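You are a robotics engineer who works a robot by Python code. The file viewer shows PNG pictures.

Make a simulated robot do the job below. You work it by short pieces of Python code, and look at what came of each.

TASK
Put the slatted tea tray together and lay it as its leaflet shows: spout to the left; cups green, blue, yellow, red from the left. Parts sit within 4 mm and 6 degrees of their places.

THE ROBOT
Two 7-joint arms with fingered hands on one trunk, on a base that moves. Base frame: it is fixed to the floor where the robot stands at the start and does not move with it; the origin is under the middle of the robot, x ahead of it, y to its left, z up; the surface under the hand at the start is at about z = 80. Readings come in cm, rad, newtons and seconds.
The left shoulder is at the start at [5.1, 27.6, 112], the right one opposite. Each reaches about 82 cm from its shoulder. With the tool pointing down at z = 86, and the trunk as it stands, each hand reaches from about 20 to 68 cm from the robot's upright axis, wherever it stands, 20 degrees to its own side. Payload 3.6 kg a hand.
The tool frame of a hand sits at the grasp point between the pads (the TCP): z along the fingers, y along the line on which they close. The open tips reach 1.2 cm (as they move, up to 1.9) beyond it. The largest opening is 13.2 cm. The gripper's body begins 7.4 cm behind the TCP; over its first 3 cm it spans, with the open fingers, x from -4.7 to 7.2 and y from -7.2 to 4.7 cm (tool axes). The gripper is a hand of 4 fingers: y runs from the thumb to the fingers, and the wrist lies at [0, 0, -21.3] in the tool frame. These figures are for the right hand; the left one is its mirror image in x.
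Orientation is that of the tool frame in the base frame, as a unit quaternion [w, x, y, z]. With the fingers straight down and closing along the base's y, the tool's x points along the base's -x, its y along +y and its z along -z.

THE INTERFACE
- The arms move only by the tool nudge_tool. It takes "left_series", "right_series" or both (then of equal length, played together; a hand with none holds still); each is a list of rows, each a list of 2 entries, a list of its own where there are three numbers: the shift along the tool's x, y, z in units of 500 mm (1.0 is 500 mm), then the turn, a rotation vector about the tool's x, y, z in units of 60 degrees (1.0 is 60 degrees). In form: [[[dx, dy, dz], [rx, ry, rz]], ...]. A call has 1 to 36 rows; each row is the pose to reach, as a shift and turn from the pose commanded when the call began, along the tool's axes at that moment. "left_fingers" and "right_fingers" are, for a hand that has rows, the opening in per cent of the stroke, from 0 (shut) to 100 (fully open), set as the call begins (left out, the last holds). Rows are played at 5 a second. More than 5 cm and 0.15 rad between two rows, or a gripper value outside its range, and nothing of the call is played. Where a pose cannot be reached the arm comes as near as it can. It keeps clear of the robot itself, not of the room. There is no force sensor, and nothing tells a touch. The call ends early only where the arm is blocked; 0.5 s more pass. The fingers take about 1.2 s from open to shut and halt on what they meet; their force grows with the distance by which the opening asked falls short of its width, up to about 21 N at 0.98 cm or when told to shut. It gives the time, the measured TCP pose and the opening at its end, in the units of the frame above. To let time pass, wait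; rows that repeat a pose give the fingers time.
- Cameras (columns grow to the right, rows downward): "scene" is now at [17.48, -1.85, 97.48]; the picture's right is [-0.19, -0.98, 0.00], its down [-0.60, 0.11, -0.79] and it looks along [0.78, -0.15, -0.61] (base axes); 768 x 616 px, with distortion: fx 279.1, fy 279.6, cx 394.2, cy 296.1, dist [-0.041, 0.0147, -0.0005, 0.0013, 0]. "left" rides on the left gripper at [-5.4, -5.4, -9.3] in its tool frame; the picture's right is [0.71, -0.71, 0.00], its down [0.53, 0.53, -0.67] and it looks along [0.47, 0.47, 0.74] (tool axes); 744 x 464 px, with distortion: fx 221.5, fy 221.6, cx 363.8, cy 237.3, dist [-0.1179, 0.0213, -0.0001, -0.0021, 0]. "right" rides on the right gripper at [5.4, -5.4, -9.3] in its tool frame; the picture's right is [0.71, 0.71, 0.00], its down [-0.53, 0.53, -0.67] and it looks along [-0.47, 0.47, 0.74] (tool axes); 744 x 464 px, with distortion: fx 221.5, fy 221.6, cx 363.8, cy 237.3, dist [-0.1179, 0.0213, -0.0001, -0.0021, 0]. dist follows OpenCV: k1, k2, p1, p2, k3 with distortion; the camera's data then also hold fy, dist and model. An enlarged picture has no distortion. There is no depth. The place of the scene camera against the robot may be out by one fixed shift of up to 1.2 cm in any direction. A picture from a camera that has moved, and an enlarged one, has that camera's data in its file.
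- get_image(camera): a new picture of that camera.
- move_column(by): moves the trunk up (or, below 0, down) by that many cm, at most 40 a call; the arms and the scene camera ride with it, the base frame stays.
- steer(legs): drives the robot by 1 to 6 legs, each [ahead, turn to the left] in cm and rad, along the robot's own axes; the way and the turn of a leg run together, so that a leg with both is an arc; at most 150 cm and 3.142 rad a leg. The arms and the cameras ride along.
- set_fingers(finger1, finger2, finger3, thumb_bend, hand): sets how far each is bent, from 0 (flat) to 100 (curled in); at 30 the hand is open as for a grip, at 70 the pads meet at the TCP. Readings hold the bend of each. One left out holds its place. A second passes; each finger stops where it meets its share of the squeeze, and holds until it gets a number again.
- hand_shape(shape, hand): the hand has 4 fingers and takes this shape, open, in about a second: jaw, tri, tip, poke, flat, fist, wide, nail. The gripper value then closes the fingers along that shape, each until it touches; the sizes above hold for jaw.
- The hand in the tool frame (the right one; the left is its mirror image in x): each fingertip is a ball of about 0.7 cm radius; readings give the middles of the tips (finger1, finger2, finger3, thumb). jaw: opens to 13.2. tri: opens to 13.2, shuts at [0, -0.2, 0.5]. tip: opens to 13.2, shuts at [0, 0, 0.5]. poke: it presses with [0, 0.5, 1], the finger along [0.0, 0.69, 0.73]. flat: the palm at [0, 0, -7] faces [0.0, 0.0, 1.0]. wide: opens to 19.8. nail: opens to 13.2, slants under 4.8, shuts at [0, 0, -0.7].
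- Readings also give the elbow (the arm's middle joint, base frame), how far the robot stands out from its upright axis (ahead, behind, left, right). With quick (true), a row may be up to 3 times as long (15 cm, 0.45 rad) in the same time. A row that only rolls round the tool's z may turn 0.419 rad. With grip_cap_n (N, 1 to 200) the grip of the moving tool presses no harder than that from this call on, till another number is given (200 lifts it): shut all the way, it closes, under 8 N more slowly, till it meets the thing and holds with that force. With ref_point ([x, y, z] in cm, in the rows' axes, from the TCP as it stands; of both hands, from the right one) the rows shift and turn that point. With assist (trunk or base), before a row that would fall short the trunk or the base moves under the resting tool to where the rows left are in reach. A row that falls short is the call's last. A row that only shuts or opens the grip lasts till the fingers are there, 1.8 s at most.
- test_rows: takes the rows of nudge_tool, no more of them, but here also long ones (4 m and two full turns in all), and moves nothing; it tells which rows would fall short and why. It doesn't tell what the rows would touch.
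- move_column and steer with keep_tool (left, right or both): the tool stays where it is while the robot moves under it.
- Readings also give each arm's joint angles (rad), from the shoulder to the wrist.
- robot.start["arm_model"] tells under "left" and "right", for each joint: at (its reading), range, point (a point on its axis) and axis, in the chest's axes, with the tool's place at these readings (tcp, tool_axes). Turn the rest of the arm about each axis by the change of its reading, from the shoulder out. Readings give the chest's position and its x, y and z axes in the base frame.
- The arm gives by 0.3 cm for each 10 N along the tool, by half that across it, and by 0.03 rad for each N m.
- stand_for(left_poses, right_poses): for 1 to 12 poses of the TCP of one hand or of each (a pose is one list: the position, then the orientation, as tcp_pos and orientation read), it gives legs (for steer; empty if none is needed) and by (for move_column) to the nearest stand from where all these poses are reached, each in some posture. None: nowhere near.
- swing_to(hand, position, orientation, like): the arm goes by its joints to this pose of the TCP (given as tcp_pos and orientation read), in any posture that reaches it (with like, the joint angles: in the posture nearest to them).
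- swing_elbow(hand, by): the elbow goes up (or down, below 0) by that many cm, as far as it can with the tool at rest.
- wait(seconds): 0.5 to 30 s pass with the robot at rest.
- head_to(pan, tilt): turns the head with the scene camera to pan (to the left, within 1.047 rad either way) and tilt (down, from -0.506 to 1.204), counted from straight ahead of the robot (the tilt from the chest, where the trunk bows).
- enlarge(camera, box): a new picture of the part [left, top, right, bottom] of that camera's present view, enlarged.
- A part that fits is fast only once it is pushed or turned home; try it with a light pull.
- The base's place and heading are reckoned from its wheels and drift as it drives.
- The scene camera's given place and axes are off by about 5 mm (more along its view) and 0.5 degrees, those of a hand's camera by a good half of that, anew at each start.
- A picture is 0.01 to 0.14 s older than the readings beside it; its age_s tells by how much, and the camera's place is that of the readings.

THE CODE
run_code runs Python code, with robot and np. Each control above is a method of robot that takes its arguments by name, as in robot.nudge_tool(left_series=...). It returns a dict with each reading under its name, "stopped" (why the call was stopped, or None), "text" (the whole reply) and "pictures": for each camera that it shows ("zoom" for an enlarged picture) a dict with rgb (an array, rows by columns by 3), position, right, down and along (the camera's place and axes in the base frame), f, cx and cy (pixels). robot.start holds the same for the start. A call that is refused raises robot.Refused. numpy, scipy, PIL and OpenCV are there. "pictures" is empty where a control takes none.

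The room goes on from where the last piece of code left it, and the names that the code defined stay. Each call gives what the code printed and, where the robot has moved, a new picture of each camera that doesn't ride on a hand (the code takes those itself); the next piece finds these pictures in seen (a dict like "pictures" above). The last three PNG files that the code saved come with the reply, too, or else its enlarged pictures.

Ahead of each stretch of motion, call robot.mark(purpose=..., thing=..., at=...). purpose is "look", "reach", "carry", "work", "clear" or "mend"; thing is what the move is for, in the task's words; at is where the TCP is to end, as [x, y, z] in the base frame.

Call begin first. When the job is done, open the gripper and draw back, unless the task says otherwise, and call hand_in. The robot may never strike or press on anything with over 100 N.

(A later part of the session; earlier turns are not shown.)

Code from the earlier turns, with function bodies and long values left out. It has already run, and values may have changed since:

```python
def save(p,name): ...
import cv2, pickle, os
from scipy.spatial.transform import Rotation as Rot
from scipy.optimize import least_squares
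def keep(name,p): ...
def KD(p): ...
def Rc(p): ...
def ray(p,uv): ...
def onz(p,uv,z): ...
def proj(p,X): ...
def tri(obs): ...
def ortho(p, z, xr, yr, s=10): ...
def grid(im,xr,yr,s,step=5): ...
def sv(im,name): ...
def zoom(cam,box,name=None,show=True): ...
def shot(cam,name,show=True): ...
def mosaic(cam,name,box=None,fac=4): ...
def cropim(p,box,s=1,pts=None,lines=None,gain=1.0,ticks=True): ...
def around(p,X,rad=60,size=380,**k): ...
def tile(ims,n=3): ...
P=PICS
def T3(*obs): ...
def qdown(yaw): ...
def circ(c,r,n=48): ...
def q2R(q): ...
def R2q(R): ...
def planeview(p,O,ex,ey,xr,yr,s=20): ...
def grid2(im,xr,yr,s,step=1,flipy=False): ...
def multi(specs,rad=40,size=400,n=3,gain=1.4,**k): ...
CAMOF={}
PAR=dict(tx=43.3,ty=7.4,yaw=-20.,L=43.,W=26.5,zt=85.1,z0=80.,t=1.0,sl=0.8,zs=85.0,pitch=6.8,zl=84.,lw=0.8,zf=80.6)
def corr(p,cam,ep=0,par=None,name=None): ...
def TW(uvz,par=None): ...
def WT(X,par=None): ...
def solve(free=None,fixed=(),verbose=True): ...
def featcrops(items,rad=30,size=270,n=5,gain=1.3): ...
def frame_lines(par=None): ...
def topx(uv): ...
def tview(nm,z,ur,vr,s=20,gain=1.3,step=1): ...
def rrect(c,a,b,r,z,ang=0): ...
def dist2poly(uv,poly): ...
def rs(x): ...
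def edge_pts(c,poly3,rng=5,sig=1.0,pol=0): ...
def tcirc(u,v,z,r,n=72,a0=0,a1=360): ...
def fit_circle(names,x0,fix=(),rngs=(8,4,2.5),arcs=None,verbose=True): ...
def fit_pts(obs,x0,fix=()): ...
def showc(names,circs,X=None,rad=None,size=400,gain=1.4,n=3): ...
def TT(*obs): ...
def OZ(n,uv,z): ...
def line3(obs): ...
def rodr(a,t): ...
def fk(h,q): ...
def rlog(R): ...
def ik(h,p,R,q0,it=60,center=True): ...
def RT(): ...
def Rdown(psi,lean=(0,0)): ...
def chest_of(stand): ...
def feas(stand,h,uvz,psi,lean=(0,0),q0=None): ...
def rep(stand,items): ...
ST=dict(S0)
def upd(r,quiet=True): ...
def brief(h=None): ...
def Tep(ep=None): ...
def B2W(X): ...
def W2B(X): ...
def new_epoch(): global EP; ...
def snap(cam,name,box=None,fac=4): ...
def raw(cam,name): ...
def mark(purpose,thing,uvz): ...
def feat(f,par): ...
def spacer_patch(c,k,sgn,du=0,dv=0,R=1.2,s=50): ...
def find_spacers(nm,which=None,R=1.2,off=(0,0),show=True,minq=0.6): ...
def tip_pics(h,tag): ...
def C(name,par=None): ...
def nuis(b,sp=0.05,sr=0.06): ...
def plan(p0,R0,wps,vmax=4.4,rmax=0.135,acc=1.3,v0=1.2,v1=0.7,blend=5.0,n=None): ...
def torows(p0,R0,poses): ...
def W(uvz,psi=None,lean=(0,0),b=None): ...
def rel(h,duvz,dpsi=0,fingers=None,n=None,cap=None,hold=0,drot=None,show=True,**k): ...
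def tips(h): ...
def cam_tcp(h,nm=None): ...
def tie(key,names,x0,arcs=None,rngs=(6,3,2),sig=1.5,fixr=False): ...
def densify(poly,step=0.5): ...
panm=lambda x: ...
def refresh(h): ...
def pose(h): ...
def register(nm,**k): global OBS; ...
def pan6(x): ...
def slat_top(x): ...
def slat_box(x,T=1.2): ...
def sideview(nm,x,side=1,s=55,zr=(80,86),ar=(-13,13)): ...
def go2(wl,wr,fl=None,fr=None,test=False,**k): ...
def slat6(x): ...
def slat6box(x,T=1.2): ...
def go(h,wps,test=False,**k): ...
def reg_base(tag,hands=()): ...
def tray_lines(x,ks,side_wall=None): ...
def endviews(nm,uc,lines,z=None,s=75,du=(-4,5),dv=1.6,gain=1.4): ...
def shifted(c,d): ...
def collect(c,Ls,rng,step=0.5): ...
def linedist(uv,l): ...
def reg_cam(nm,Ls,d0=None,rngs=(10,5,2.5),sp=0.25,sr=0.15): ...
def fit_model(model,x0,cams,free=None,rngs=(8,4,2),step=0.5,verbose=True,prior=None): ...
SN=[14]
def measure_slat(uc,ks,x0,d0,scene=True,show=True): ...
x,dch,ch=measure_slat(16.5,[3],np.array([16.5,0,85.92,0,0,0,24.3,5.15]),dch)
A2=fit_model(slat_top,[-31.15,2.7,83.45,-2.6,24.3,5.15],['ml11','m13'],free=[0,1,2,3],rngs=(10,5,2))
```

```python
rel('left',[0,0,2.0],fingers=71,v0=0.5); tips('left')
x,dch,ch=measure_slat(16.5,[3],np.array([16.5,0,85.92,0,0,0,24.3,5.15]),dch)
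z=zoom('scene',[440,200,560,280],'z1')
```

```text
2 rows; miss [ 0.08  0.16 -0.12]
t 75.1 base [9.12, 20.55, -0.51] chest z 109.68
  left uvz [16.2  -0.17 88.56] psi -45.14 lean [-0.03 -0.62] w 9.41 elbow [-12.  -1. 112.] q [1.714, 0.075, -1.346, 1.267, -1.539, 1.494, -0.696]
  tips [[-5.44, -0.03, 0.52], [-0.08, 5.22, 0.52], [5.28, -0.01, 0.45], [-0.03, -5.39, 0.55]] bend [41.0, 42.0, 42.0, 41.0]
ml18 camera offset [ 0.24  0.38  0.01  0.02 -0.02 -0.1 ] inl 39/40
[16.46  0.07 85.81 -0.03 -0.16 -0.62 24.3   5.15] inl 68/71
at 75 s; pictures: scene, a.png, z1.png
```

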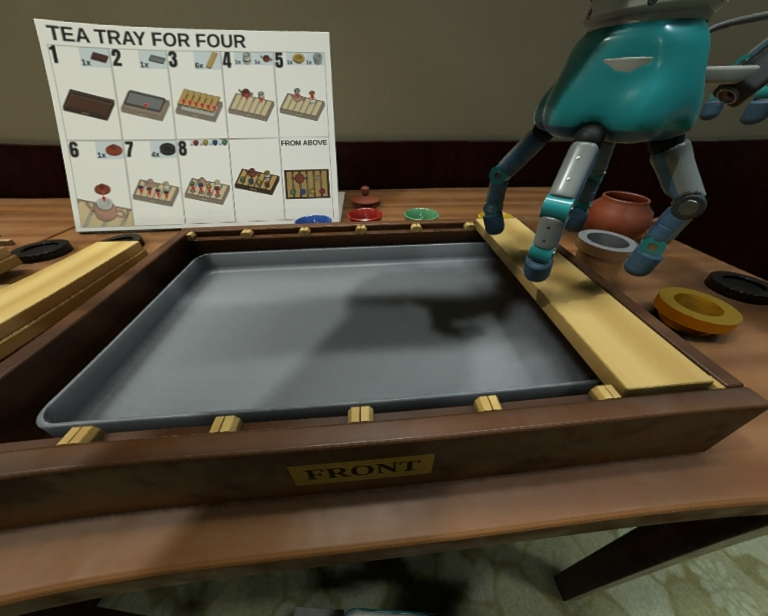

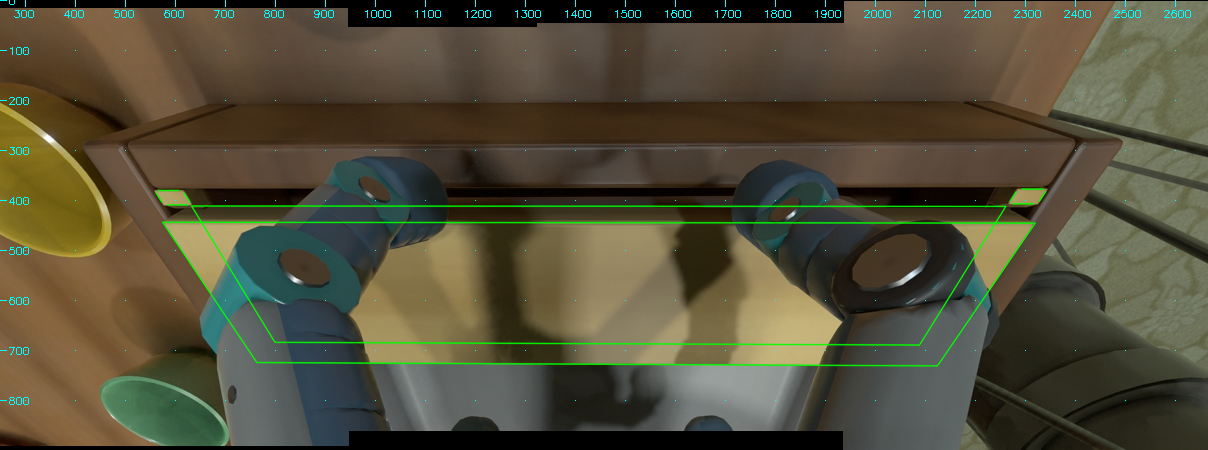

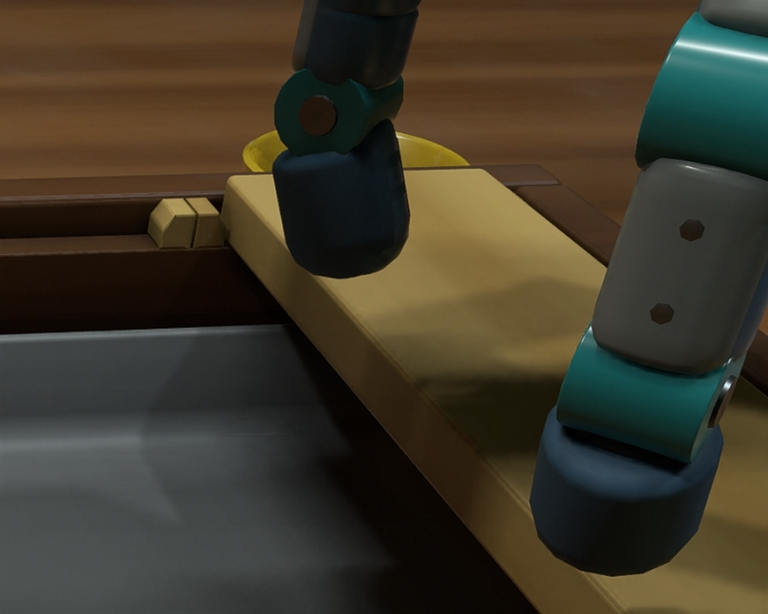

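```python
def pick_slat(S,off=(0.05,0.15),zpass=89.5):
    u,v=S[0]-off[0],S[1]-off[1]; psi=-45+S[3]; z=S[2]+0.3
    mark('reach','slat',[u,v,z]); p=WT(pose('left')[0]); wp=[]
    if p[2]<88: wp.append(W([p[0],p[1],zpass],None,b=2.0))
    wp+=[W([u,v,max(zpass,z+5)],psi,b=3.5),W([u,v,z],psi)]
    go('left',wp,fingers=None if ST['left_grip_width']>9 else 71,v0=0.7,v1=0.4)
    rel('left',[0,0,0],fingers=0,n=1,cap=12,show=False); tips('left')
    SN[0]+=1; n='ml%d'%SN[0]; snap('left',n,[60,80,670,260],4)
    x=fit_model(slat6,[u,v,S[2],S[3],0,0,24.3,5.15],[n],free=range(6),rngs=(20,6,2))
    c=C(n); sv(cropim(c,[250,0,c['rgb'].shape[1]-250,c['rgb'].shape[0]],0.45,lines=slat6box(x)[:1],gain=1.3),'p.png')
    p,R=pose('left'); Rs=RT()@Rot.from_euler('zxy',x[3:6],degrees=True).as_matrix()
    G=(R.T@(TW(x[:3])-p),R.T@Rs); print('slat - tcp',np.round(x[:3]-WT(p),2))
    return G
def tcp_for(G,uvz,Robj=None):
    R=(RT() if Robj is None else Robj)@G[1].T; return TW(uvz)-R@G[0],R
def carry_slat(G,uc,d,ks):
    p1,R1=tcp_for(G,np.array([uc,0,86.95])-d[:3]); q=WT(p1); p=WT(pose('left')[0]); mark('carry','slat',[q[0],q[1],86.2])
    zc=89.4
    wp=[(TW([p[0],p[1],zc]),None,max(1.5,zc-p[2]-2.2)),(TW([q[0],q[1],zc]),R1,2.0),(p1,R1)]
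    go('left',wp,v0=0.6,v1=0.5); tips('left')
    return measure_slat(uc,ks,np.array([uc,0,86.95,0,0,0,24.3,5.15]),d)
G=pick_slat(A2)
```

```text
16 rows; miss [-0.12 -0.04 -0.01]
t 78.7 base [9.12, 20.55, -0.51] chest z 109.53
  left uvz [-31.37   2.47  83.69] psi -47.72 lean [ 0.11 -0.1 ] w 9.36 elbow [-54. -12. 115.] q [1.189, 1.546, -1.368, 2.232, -1.635, 1.243, -1.302]
  tips [[-4.31, 0.06, 0.48], [0.07, 4.18, 0.52], [4.07, -0.05, 0.49], [-0.04, -4.45, 0.51]] bend [48.0, 49.0, 49.0, 48.0]
[-31.13   2.35  83.48  -2.32   0.21   0.39  24.3    5.15] inl 65/71
slat - tcp [ 0.19 -0.24 -0.22]
at 80 s; pictures: scene, p.png
```

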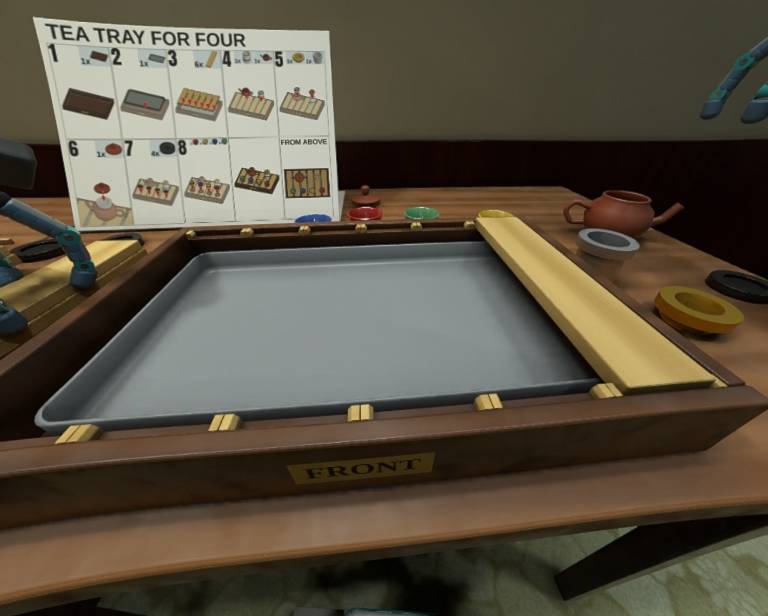

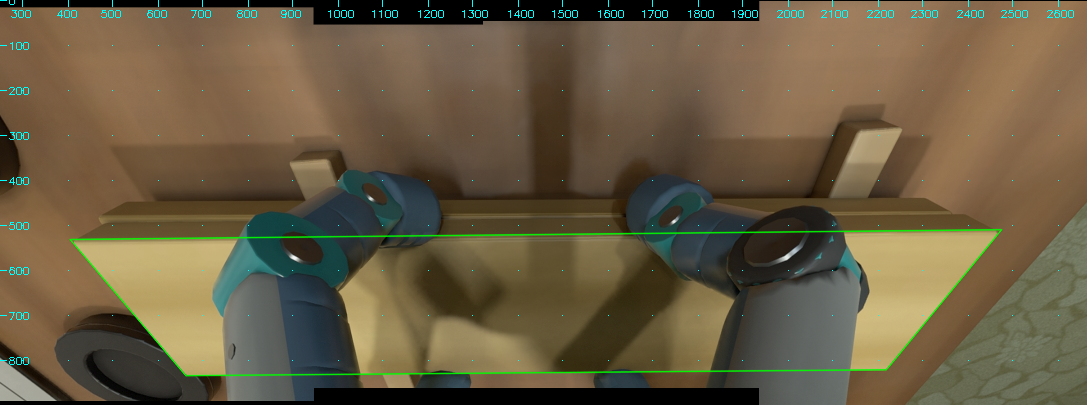

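```python
x,dch,ch=carry_slat(G,9.9,np.array([0.15,0.37,0,0,0,0]),[2])
```

```text
15 rows; miss [-0.04  0.04  0.13]
t 83.5 base [9.12, 20.55, -0.51] chest z 109.51
  left uvz [ 9.51 -0.1  87.3 ] psi -45.70 lean [-0.39  0.38] w 7.2 elbow [-19.   2. 111.] q [1.625, 0.288, -1.356, 1.569, -1.567, 1.478, -0.632]
  tips [[-4.31, 0.06, 0.48], [0.04, 4.12, 0.46], [4.07, -0.05, 0.49], [-0.04, -4.45, 0.51]] bend [48.0, 49.0, 49.0, 48.0]
ml20 camera offset [ 0.18  0.35  0.07  0.03 -0.02 -0.1 ] inl 30/37
[ 9.83  0.17 87.09 -0.05 -0.56 -0.73 24.3   5.15] inl 62/72
at 84 s; pictures: scene, a.png
```

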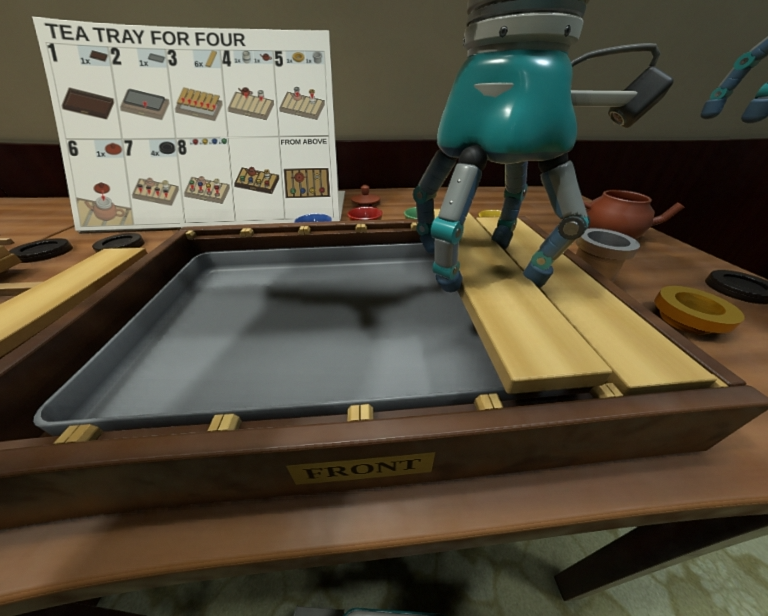

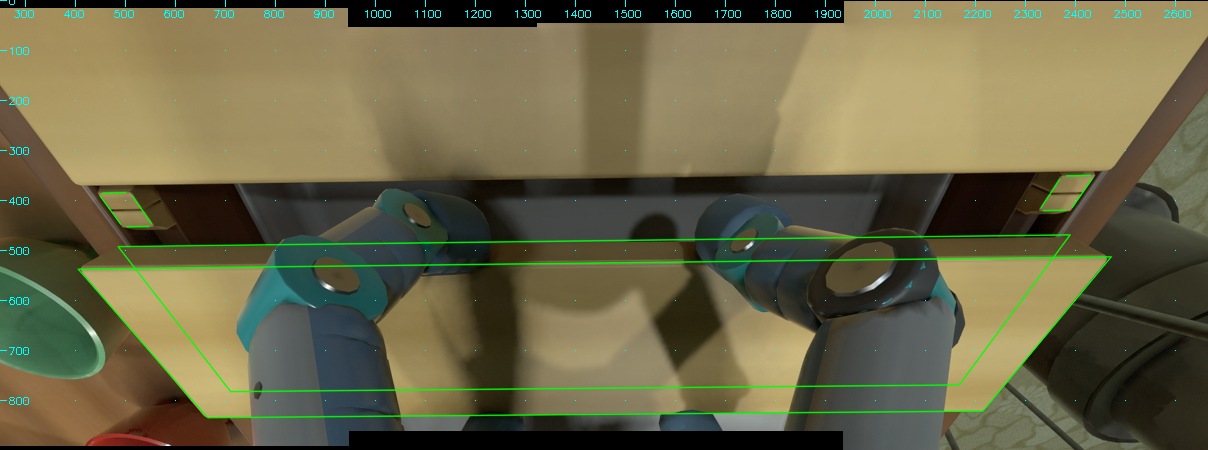

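```python
def lower_slat(x,uc,ks,d,zt=85.95,du=0.):
    p0,R0=pose('left'); dr=np.radians([-0.7*x[4],-0.4*x[5],-0.8*x[3]]); R1=Rot.from_rotvec(RT()@dr).as_matrix()@R0
    dxy=np.array([uc+du-x[0],-x[1]]); zs=[min(x[2],86.85),86.6,(86.6+zt)/2,zt]
    poses=[(p0+RT()@np.r_[dxy,z-x[2]],R1) for z in zs]
    upd(robot.nudge_tool(left_series=torows(p0,R0,poses))); brief('left'); tips('left')
    return measure_slat(uc,ks,np.array([uc,0,zt,0,0,0,24.3,5.15]),d)
x,dch,ch=lower_slat(x,9.9,[2],dch)
```

```text
t 84.6 base [9.12, 20.54, -0.51] chest z 109.51
  left uvz [ 9.64 -0.29 86.11] psi -45.23 lean [-0.42  0.01] w 7.17 elbow [-19.   2. 111.] q [1.611, 0.276, -1.374, 1.571, -1.592, 1.461, -0.613]
  tips [[-4.31, 0.06, 0.48], [0.04, 4.12, 0.46], [4.07, -0.05, 0.49], [-0.04, -4.45, 0.51]] bend [48.0, 49.0, 49.0, 48.0]
ml21 camera offset [ 0.11  0.47  0.07 -0.   -0.02 -0.16] inl 32/32
[ 9.88  0.03 85.93  0.17 -0.38 -0.71 24.3   5.15] inl 57/68
at 85 s; pictures: scene, a.png
```

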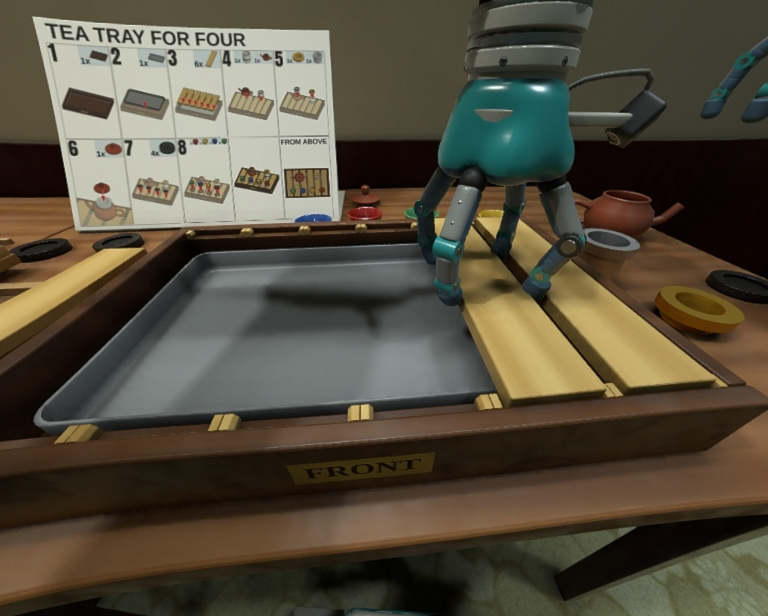

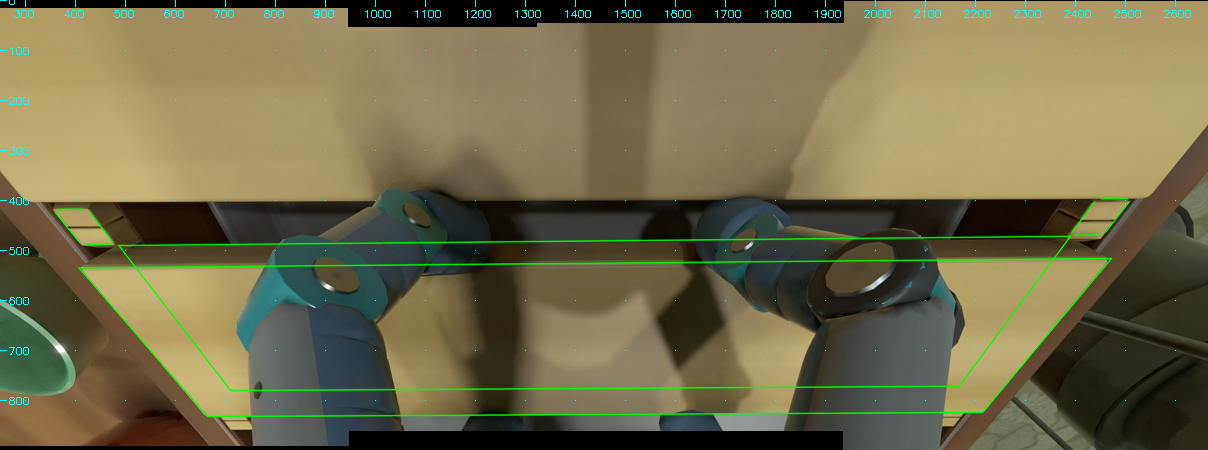

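```python
def release_slat(uc,ks,d,du=-0.1,op=60.5):
    p0,R0=pose('left'); q=WT(p0); mark('clear','slat',[q[0],q[1],q[2]+2.4])
    poses=[(p0+RT()@np.array([a*du,0,z]),R0) for a,z in[(0.5,0),(1,0),(1,0.03),(1,0.35),(1,1.2),(1,2.4)]]
    upd(robot.nudge_tool(left_series=torows(p0,R0,poses),left_fingers=op)); brief('left'); tips('left')
    return measure_slat(uc,ks,np.array([uc,0,85.85,0,0,0,24.3,5.15]),d)
x,dch,ch=release_slat(9.9,[2],dch)
snap('scene','m22',[0,200,200,400],4)
for k in 'xyzabc': PAR['Pm22_'+k]=PAR['Pm13_'+k]
A3=fit_model(slat_top,[-31.2,2.7,82.2,-2.6,24.3,5.15],['m22'],free=[0,1,3],rngs=(10,5,2))
c=C('m22'); sv(cropim(c,[0,0,c['rgb'].shape[1],c['rgb'].shape[0]],0.6,lines=slat_box(A3)[:1]),'b.png')
```

```text
t 87.4 base [9.12, 20.54, -0.51] chest z 109.51
  left uvz [ 9.59 -0.43 88.39] psi -45.37 lean [0.06 0.14] w 8.03 elbow [-19.   2. 112.] q [1.648, 0.288, -1.344, 1.578, -1.552, 1.499, -0.611]
  tips [[-4.65, 0.02, 0.47], [-0.01, 4.63, 0.51], [4.59, -0.06, 0.53], [-0.06, -4.76, 0.49]] bend [46.0, 46.0, 46.0, 45.0]
ml22 camera offset [ 0.09  0.35 -0.02 -0.02 -0.02 -0.32] inl 32/32
[ 9.79  0.16 85.82 -0.1  -0.27 -0.63 24.3   5.15] inl 68/77
[-30.91   3.13  82.2   -2.64  24.3    5.15] inl 41/41
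at 87 s; pictures: scene, a.png, b.png
```

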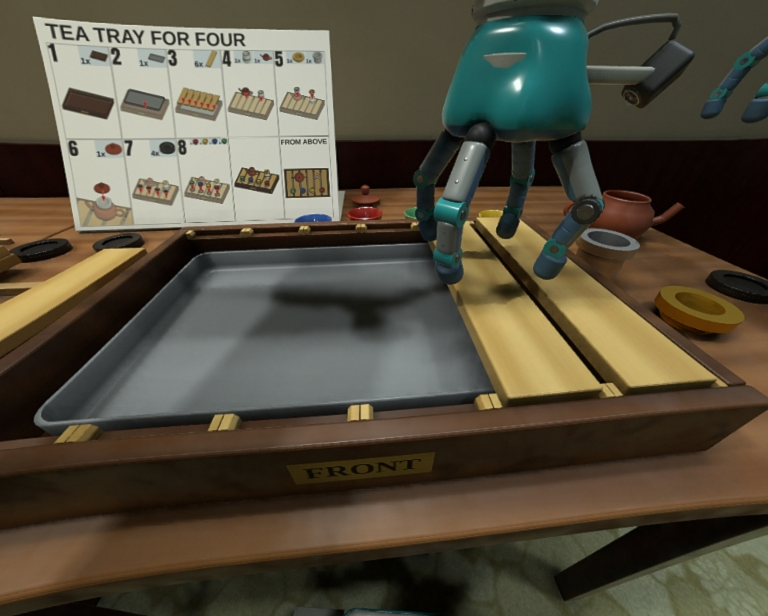

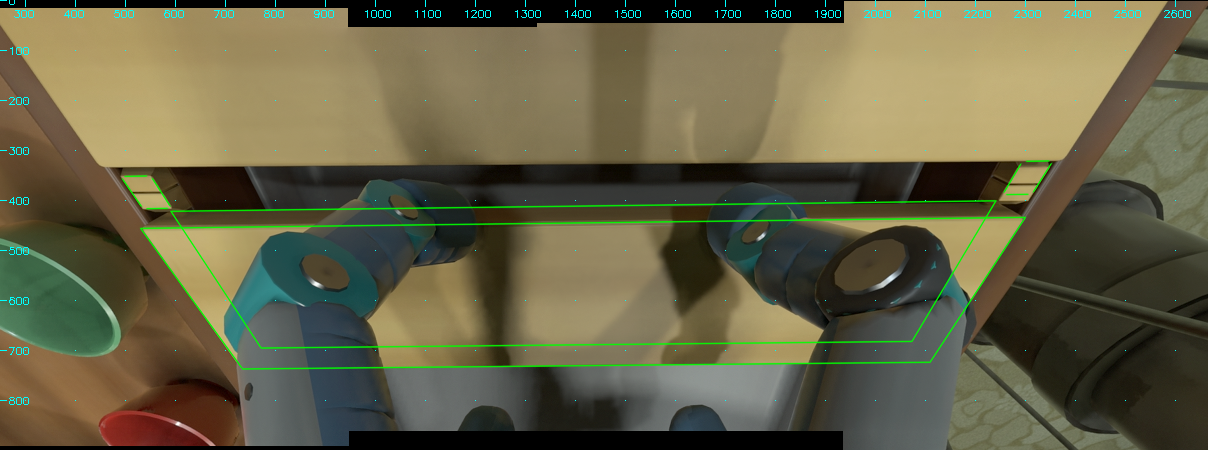

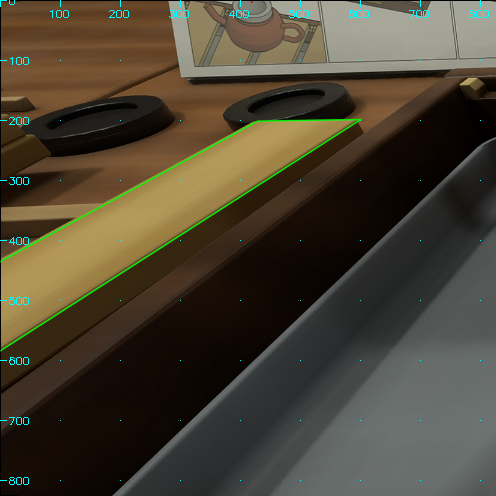

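```python
_C=C
def C(name,par=None): return name if isinstance(name,dict) else _C(name,par)
def reg_spacers(nm,ks,d0,sp=0.25,sr=0.12):
    c0=C(nm); d=np.array(d0,float)*[1,1,1,0,0,0]; P['_t']=shifted(c0,d); CAMOF['_t']=None
    global _C
    keepC=_C; _C=lambda n,par=None:P['_t'] if n=='_t' else keepC(n,par)
    try: o,ims=find_spacers('_t',which=[(k,s) for k in ks for s in(1,-1)],R=0.85,minq=0.5)
    finally: _C=keepC
    def rs(y):
        c=shifted(c0,y); return np.concatenate([(proj(c,feat(f,PAR))-uv)/2 for n,f,uv,s in o]+[y[:3]/sp,y[3:]/sr])
    r=least_squares(rs,d,loss='soft_l1'); print(nm,'camera offset',np.round(r.x,2),'marks',len(o),'res',np.round(np.abs(r.fun[:-6]).max()*2,1))
    return shifted(c0,r.x),r.x,ims
def measure_slat(uc,ks,x0,d0,show=True):
    SN[0]+=1; n='ml%d'%SN[0]; snap('left',n,[60,80,670,260],4)
    x=fit_model(slat6,x0-np.r_[d0[:3],0,0,0,0,0],[n],free=range(6),rngs=(20,6,2),verbose=False)
    ch,d,ims=reg_spacers(n,ks,d0)
    x=fit_model(slat6,x+np.r_[d[:3],0,0,0,0,0],[ch],free=range(6),rngs=(5,3,2))
    Ls=slat6box(x)[:1]+tray_lines(np.zeros(6),ks)
    a=cropim(ch,[250,150,ch['rgb'].shape[1]-250,ch['rgb'].shape[0]],0.42,lines=Ls,gain=1.3); b=cv2.resize(np.vstack(ims[:2]),(a.shape[0]//2,a.shape[0]))
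    sv(np.hstack([a,b]),'a.png')
    return x,d,ch
reg_spacers('ml22',[2],dch); reg_spacers('ml21',[2],dch); reg_spacers('ml20',[2],dch)
G=pick_slat([-31.2,2.66,82.22,-2.6],off=(0.0,0.35))
x,dch,ch=carry_slat(G,3.3,np.array([0.12,0.42,0.05,0,0,0]),[1])
```

```text
ml22 camera offset [ 0.17  0.36 -0.01  0.04 -0.01  0.03] marks 4 res 0.7
ml21 camera offset [ 0.16  0.46  0.07  0.04 -0.    0.02] marks 4 res 0.7
ml20 camera offset [ 0.18  0.36  0.07  0.   -0.01 -0.07] marks 4 res 1.6
15 rows; miss [-0.11  0.2   0.02]
t 91.3 base [9.12, 20.54, -0.51] chest z 109.69
  left uvz [-31.31   2.51  82.54] psi -47.43 lean [-0.09 -0.28] w 9.13 elbow [-54. -12. 114.] q [1.162, 1.527, -1.375, 2.224, -1.67, 1.22, -1.286]
  tips [[-4.42, 0.02, 0.47], [0.03, 4.06, 0.49], [4.12, 0.11, 0.54], [0.05, -4.31, 0.46]] bend [48.0, 49.0, 49.0, 48.0]
[-31.14   2.57  82.26  -2.31  -0.03   0.27  24.3    5.15] inl 67/72
slat - tcp [ 0.2   0.06 -0.26]
13 rows; miss [ 0.16 -0.21  0.  ]
t 96.0 base [9.12, 20.54, -0.51] chest z 109.84
  left uvz [ 3.15 -0.69 87.16] psi -45.32 lean [-0.47 -0.25] w 7.16 elbow [-26.   3. 111.] q [1.567, 0.478, -1.363, 1.833, -1.604, 1.47, -0.559]
  tips [[-4.42, 0.02, 0.47], [0.03, 4.06, 0.49], [4.12, 0.11, 0.54], [0.05, -4.31, 0.46]] bend [48.0, 49.0, 49.0, 47.0]
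ml24 camera offset [ 0.22  0.39  0.08  0.   -0.01 -0.07] marks 4 res 1.6
[ 3.54 -0.18 86.95 -0.19 -0.27 -0.39 24.3   5.15] inl 68/70
at 96 s; pictures: scene, p.png, a.png
```

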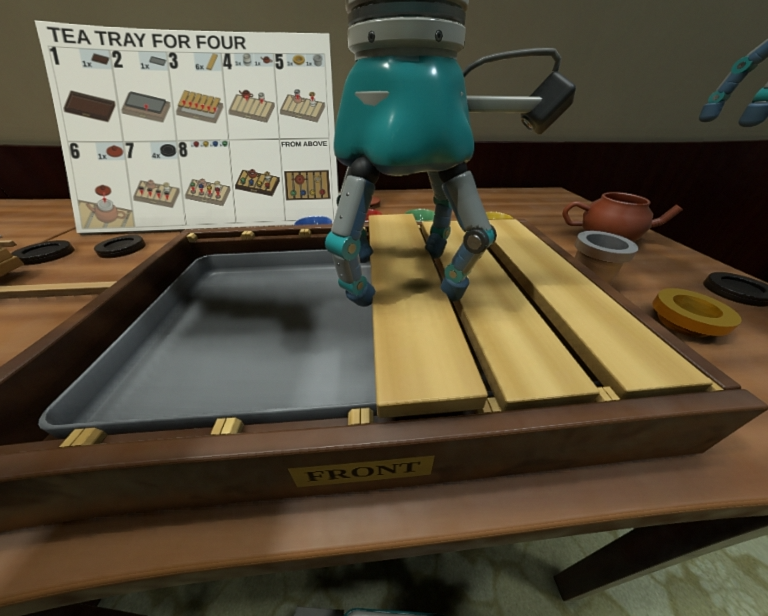

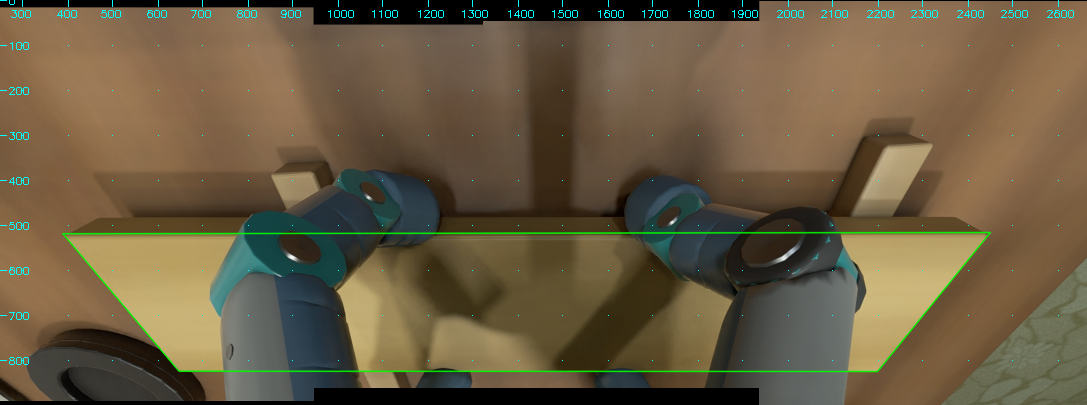

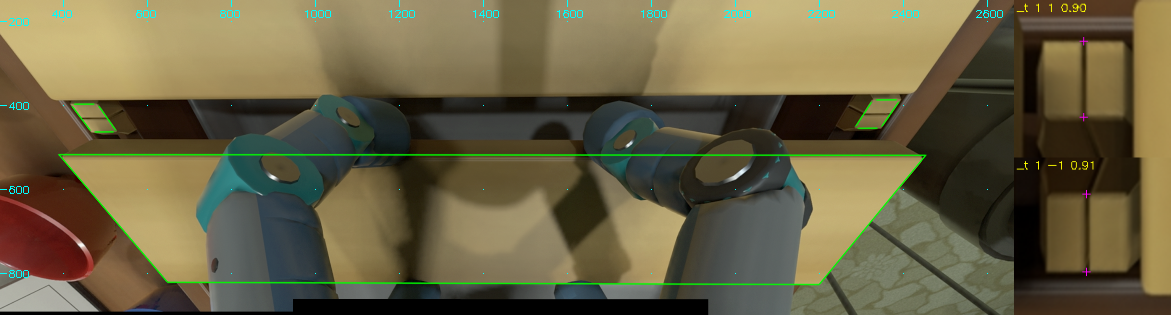

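```python
x,dch,ch=lower_slat(x,3.3,[1],dch)
```

```text
t 97.4 base [9.12, 20.54, -0.51] chest z 109.84
  left uvz [ 2.96 -0.43 86.19] psi -45.31 lean [-0.11 -0.4 ] w 7.16 elbow [-26.   3. 111.] q [1.552, 0.475, -1.381, 1.824, -1.621, 1.461, -0.564]
  tips [[-4.42, 0.02, 0.47], [0.03, 4.06, 0.49], [4.12, 0.11, 0.54], [0.05, -4.31, 0.46]] bend [48.0, 49.0, 49.0, 47.0]
ml25 camera offset [ 0.19  0.41 -0.01  0.03 -0.01 -0.  ] marks 4 res 0.7
[ 3.32  0.03 85.88 -0.15 -0.08 -0.01 24.3   5.15] inl 64/69
at 97 s; pictures: scene, a.png
```

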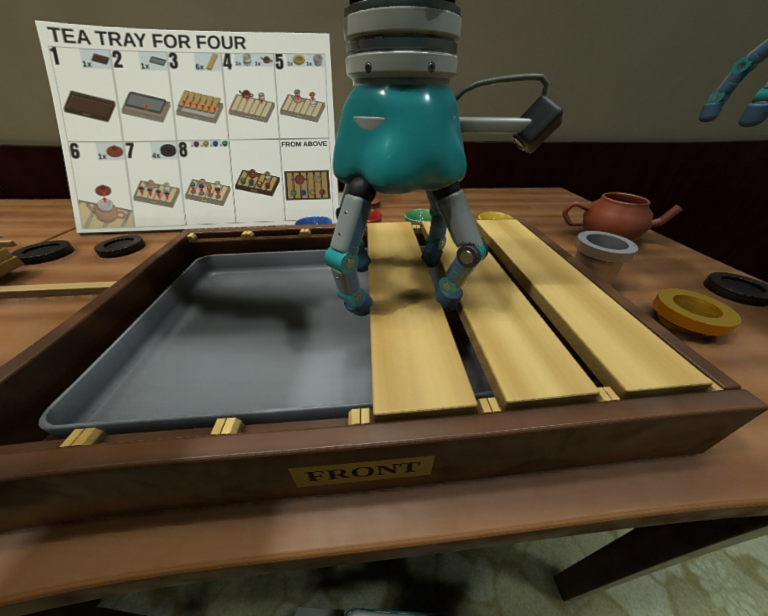

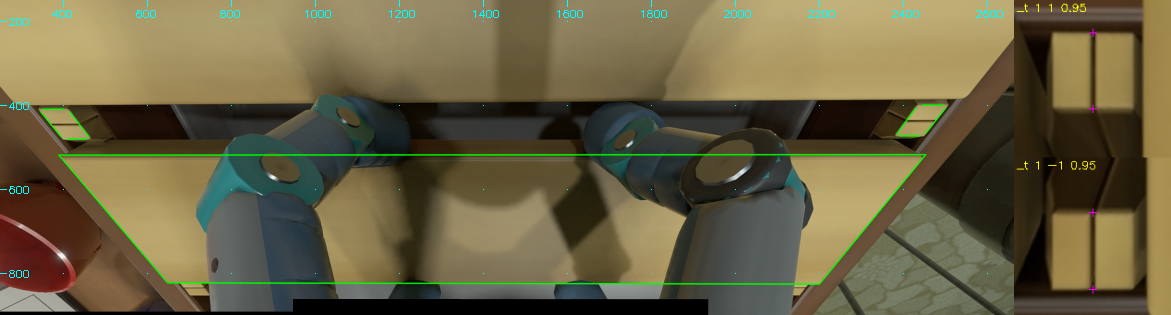

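```python
x,dch,ch=release_slat(3.3,[1],dch)
assert abs(x[2]-85.84)<0.12 and abs(x[4])<0.5, 'not seated'
G=pick_slat([-44.0,1.83,84.66,6.2],off=(0.0,0.3))
x,dch,ch=carry_slat(G,-3.3,np.array([0.19,0.39,0.05,0,0,0]),[0])
```

```text
t 100.2 base [9.12, 20.54, -0.51] chest z 109.79
  left uvz [ 2.7  -0.37 88.48] psi -45.32 lean [-0.04 -0.41] w 8.0 elbow [-26.   3. 113.] q [1.6, 0.501, -1.363, 1.838, -1.566, 1.473, -0.567]
  tips [[-4.7, 0.01, 0.56], [0.0, 4.62, 0.53], [4.52, -0.05, 0.51], [-0.04, -4.72, 0.6]] bend [46.0, 46.0, 46.0, 46.0]
ml26 camera offset [ 0.22  0.3  -0.1   0.02 -0.01  0.01] marks 4 res 0.6
[ 3.22  0.01 85.82  0.11 -0.05 -0.56 24.3   5.15] inl 72/75
15 rows; miss [ 0.29 -0.22 -0.33]
t 104.1 base [9.12, 20.54, -0.51] chest z 109.79
  left uvz [-43.71   1.31  84.63] psi -38.80 lean [-0.25 -0.2 ] w 9.13 elbow [-57. -21. 119.] q [1.04, 1.862, -1.356, 2.128, -1.496, 1.103, -1.602]
  tips [[-4.2, 0.05, 0.46], [0.05, 4.34, 0.48], [4.21, 0.0, 0.45], [0.0, -4.33, 0.53]] bend [49.0, 48.0, 49.0, 48.0]
[-43.93   1.78  84.61   6.64  -1.25   5.02  24.3    5.15] inl 48/59
slat - tcp [-0.19  0.47  0.01]
14 rows; miss [-0.14  0.2   0.42]
t 109.1 base [9.12, 20.54, -0.51] chest z 109.81
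  left uvz [-3.5  -0.68 87.31] psi -45.19 lean [-5.52 -0.58] w 7.14 elbow [-34.   2. 111.] q [1.494, 0.744, -1.354, 2.089, -1.642, 1.377, -0.571]
  tips [[-4.2, 0.05, 0.46], [0.05, 4.34, 0.48], [4.21, 0.0, 0.45], [0.0, -4.33, 0.53]] bend [49.0, 48.0, 49.0, 48.0]
ml28 camera offset [ 0.21  0.32  0.03  0.02 -0.01 -0.03] marks 4 res 1.4
[-3.08 -0.85 87.29 -1.95  2.75 -1.01 24.3   5.15] inl 35/41
at 109 s; pictures: scene, p.png, a.png
```

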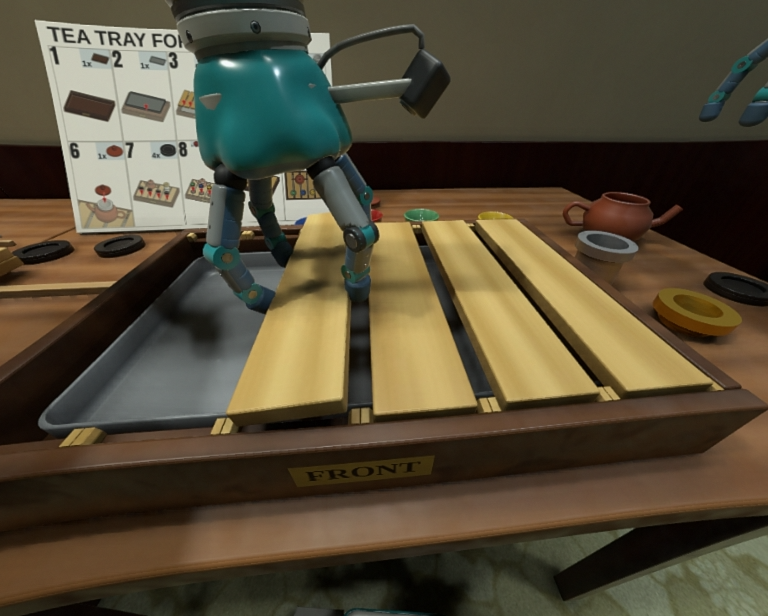

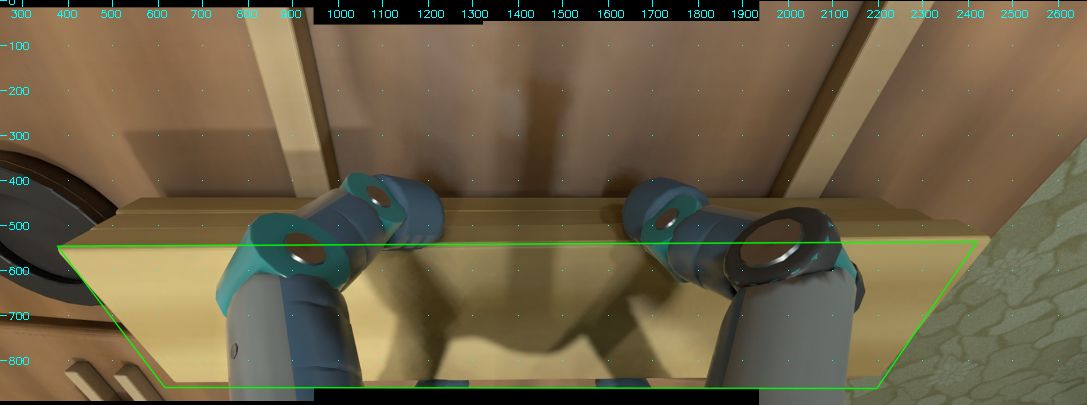

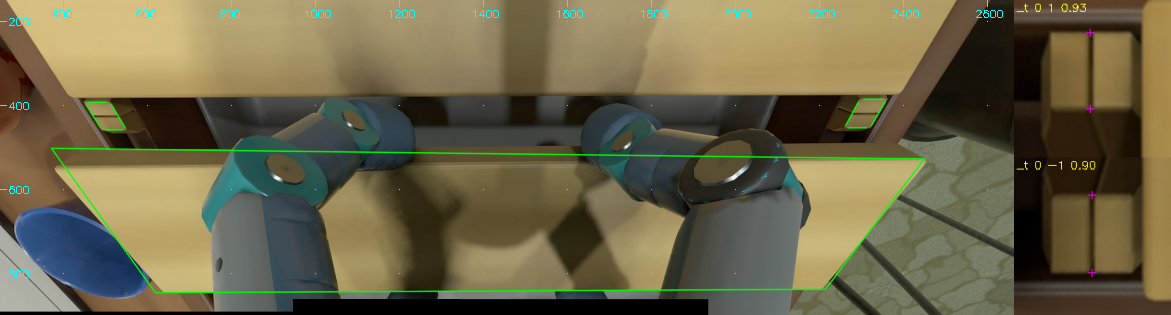

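```python
def edge_score(c,Ls,step=0.4):
    """mean brightness step from outside to inside along the outline"""
    s=0
    cen=proj(c,np.mean([L.mean(0) for L in Ls],0))
    for L in Ls:
        uv=proj(c,densify(L,step)); d=uv[-1]-uv[0]; n=np.array([-d[1],d[0]])/np.linalg.norm(d); n*=np.sign((cen-uv.mean(0))@n)
        f=lambda q:cv2.remap(c['rgb'],q[:,0].astype('f4')[None],q[:,1].astype('f4')[None],cv2.INTER_LINEAR)[0].astype(float)@[.5,1,-.8]
        s+=np.clip(f(uv+3*n)-f(uv-3*n),-10,40).mean()
    return s/len(Ls)
def fit_slat(c,x0,free=(0,1,2,3),tries=((0,0,0),(.3,0,0),(-.3,0,0),(0,.3,0),(0,-.3,0),(0,0,.25),(0,0,-.25))):
    c=C(c); best=None
    for t in tries:
        try: x=fit_model(slat6,np.array(x0,float)+np.r_[t,0,0,0,0,0],[c],free=free,rngs=(18,6,2),verbose=False)
        except Exception: continue
        s=edge_score(c,slat6(x))
        if best is None or s>best[0]: best=(s,x)
    x=fit_model(slat6,best[1],[c],free=range(6),rngs=(4,2),verbose=False); print('slat',np.round(x[:6],2),'score %.1f'%edge_score(c,slat6(x)))
    return x
xp=fit_slat('ml27',[-44,1.5,84.66,6.2,0,0,24.3,5.15])
def tcp_of(nm):
    st=P[nm]['st']; h=CAMOF[nm][0]; pc,Rcm=cam_tcp(h,nm); R,t=Tep(CAMOF[nm][1])
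    return R@(0.6*pc+0.4*np.array(st[h+'_tcp_pos']))+t,R@Rcm
def G_of(x,nm):
    p,R=tcp_of(nm); return (R.T@(TW(x[:3])-p),R.T@RT()@Rot.from_euler('zxy',x[3:6],degrees=True).as_matrix())
def x_of(G,nm):
    p,R=tcp_of(nm); return np.r_[WT(p+R@G[0]),Rot.from_matrix(RT().T@R@G[1]).as_euler('zxy',degrees=True),24.3,5.15]
G=G_of(xp,'ml27'); x0=x_of(G,'ml28'); print(x0)
x=fit_model(slat6,x0+np.r_[dch[:3],0,0,0,0,0],[ch],free=range(6),rngs=(6,3,2))
sv(cropim(ch,[250,150,ch['rgb'].shape[1]-250,ch['rgb'].shape[0]],0.42,lines=slat6box(x)[:1],gain=1.3),'a.png')
```

```text
slat [-43.74   1.49  84.55   6.82   0.01   0.34] score 29.1
[-3.481 -0.504 87.267  0.392  0.535 -4.84  24.3    5.15 ]
[-3.23 -0.18 87.32  0.34  0.26 -4.91 24.3   5.15] inl 68/72
at 109 s; pictures: a.png
```

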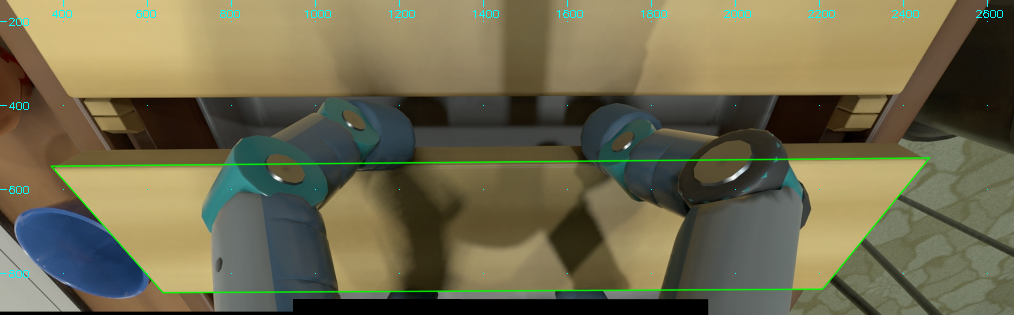

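```python
def measure_slat(uc,ks,x0,d0,held=True):
    SN[0]+=1; n='ml%d'%SN[0]; snap('left',n,[60,80,670,260],4)
    ch,d,ims=reg_spacers(n,ks,d0) if abs(ks[0])<3 else reg_cam(n,tray_lines(np.zeros(6),ks),d0=d0,rngs=(12,6,3))+([],)
    if x0[2]>85.87: x=fit_model(slat6,x_of(G,n)+np.r_[d[:3],0,0,0,0,0],[ch],free=range(6),rngs=(7,3,2))
    else: x=fit_slat(ch,x0)
    Ls=slat6box(x)[:1]+tray_lines(np.zeros(6),ks)
    a=cropim(ch,[250,150,ch['rgb'].shape[1]-250,ch['rgb'].shape[0]],0.42,lines=Ls,gain=1.3)
    sv(np.hstack([a,cv2.resize(np.vstack(ims[:2]),(a.shape[0]//2,a.shape[0]))]) if len(ims)>1 else a,'a.png')
    return x,d,ch
def pick_slat(S,off=(0.05,0.15),zpass=89.5,dz=0.33):
    u,v=S[0]-off[0],S[1]-off[1]; psi=-45+S[3]; z=S[2]+dz
    mark('reach','slat',[u,v,z]); p=WT(pose('left')[0]); wp=[]
    if p[2]<88: wp.append(W([p[0],p[1],zpass],None,b=2.0))
    wp+=[W([u,v,max(zpass,z+5)],psi,b=3.5),W([u,v,z],psi)]
    go('left',wp,fingers=71,v0=0.7,v1=0.4)
    rel('left',[0,0,0],fingers=0,n=1,cap=12,show=False); tips('left')
    SN[0]+=1; n='ml%d'%SN[0]; snap('left',n,[60,80,670,260],4)
    x=fit_slat(n,[u,v,S[2],S[3],0,0,24.3,5.15]); assert abs(x[4])<1 and abs(x[5])<1.5
    c=C(n); sv(cropim(c,[250,150,c['rgb'].shape[1]-250,c['rgb'].shape[0]],0.42,lines=slat6box(x)[:1],gain=1.3),'p.png')
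    return G_of(x,n)
mark('carry','slat',[-3.4,-0.5,86.0])
p1,R1=tcp_for(G,np.array([-3.3,0,86.85])-dch[:3]); go('left',[(p1,R1)],n=2)
x,dch,ch=measure_slat(-3.3,[0],np.array([-3.3,0,86.85,0,0,0,24.3,5.15]),dch)
assert abs(x[0]+3.3)<0.4 and abs(x[1])<0.4 and abs(x[5])<1.5
x,dch,ch=lower_slat(x,-3.3,[0],dch)
```

```text
2 rows; miss [-0.15 -0.08 -0.  ]
t 109.8 base [9.12, 20.54, -0.51] chest z 109.81
  left uvz [-3.67 -0.58 86.87] psi -45.47 lean [-0.45  0.07] w 7.14 elbow [-32.   2. 112.] q [1.522, 0.688, -1.382, 2.028, -1.609, 1.44, -0.581]
ml29 camera offset [ 0.29  0.47  0.01  0.02 -0.01 -0.03] marks 4 res 1.7
[-3.34  0.09 86.85  0.27 -0.57 -0.78 24.3   5.15] inl 70/76
t 110.9 base [9.12, 20.54, -0.51] chest z 109.81
  left uvz [-3.5  -0.63 85.93] psi -45.85 lean [-0.09 -0.55] w 7.13 elbow [-31.   3. 112.] q [1.513, 0.675, -1.4, 2.026, -1.639, 1.435, -0.576]
  tips [[-4.2, 0.05, 0.46], [0.05, 4.34, 0.48], [4.21, 0.0, 0.45], [0.0, -4.33, 0.53]] bend [49.0, 48.0, 49.0, 48.0]
ml30 camera offset [ 0.19  0.39 -0.01  0.02 -0.01 -0.03] marks 4 res 0.8
[-3.27  0.11 85.96  0.24 -0.17 -0.07 24.3   5.15] inl 56/62
at 111 s; pictures: scene, a.png
```

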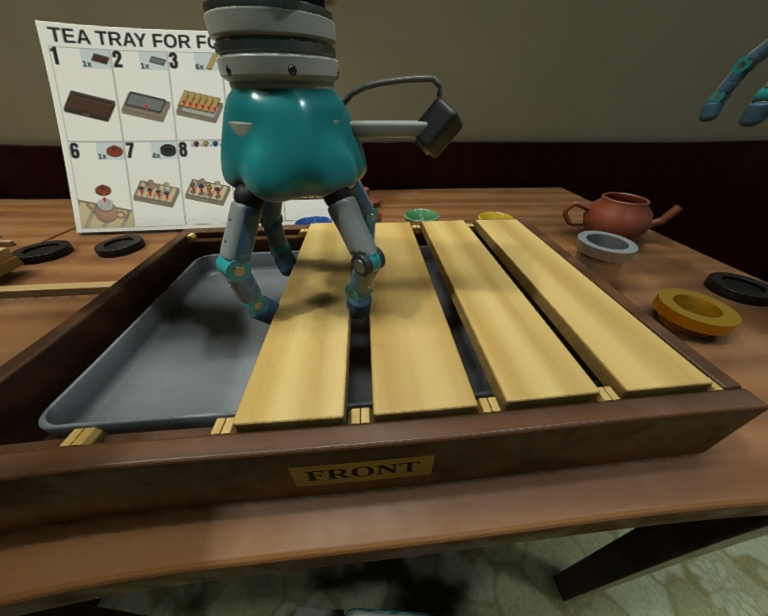

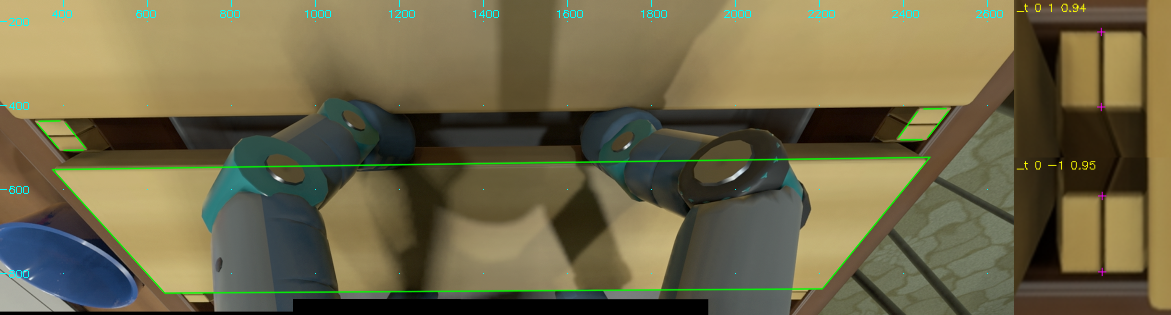

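```python
x,dch,ch=release_slat(-3.3,[0],dch,du=-0.15,op=59.5)
assert abs(x[2]-85.84)<0.12 and abs(x[4])<0.5, 'not seated'
G=pick_slat([-43.85,1.65,83.42,6.5],off=(0.0,0.0),dz=0.45)
x,dch,ch=carry_slat(G,-9.9,np.array([0.22,0.38,0.02,0,0,0]),[-1])
```

```text
t 113.7 base [9.12, 20.54, -0.51] chest z 109.81
  left uvz [-3.6  -0.53 88.29] psi -45.98 lean [-0.06 -0.57] w 7.86 elbow [-32.   2. 113.] q [1.546, 0.696, -1.363, 2.037, -1.585, 1.463, -0.583]
  tips [[-4.55, 0.02, 0.48], [0.06, 4.59, 0.5], [4.55, 0.04, 0.41], [-0.04, -4.63, 0.46]] bend [46.0, 46.0, 46.0, 46.0]
ml31 camera offset [ 0.09  0.4  -0.09  0.01 -0.01 -0.05] marks 4 res 0.6
slat [-3.32 -0.05 85.83  0.01  0.08  0.37] score 24.6
14 rows; miss [-0.27 -0.1  -0.13]
t 117.5 base [9.12, 20.54, -0.51] chest z 109.69
  left uvz [-44.12   1.55  83.74] psi -38.52 lean [-0.   -0.18] w 9.16 elbow [-57. -21. 118.] q [1.082, 1.85, -1.424, 2.115, -1.517, 1.082, -1.597]
  tips [[-4.38, 0.0, 0.52], [-0.02, 4.3, 0.47], [4.19, 0.04, 0.51], [0.06, -4.51, 0.47]] bend [48.0, 48.0, 49.0, 47.0]
slat [-44.04   1.75  83.44   6.73  -0.21   0.26] score 29.1
13 rows; miss [ 0.13  0.09 -0.13]
t 121.9 base [9.12, 20.54, -0.51] chest z 109.26
  left uvz [-10.08  -0.49  87.12] psi -44.95 lean [-0.49 -0.05] w 7.14 elbow [-39.   1. 113.] q [1.499, 0.911, -1.386, 2.189, -1.592, 1.412, -0.635]
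  tips [[-4.38, 0.0, 0.52], [0.01, 4.29, 0.54], [4.08, -0.04, 0.59], [-0.06, -4.28, 0.54]] bend [48.0, 49.0, 49.0, 48.0]
ml33 camera offset [ 0.19  0.4   0.02  0.02 -0.01 -0.03] marks 4 res 1.7
[-9.77  0.1  86.85  0.41 -0.14  0.18 24.3   5.15] inl 60/68
at 122 s; pictures: scene, p.png, a.png
```

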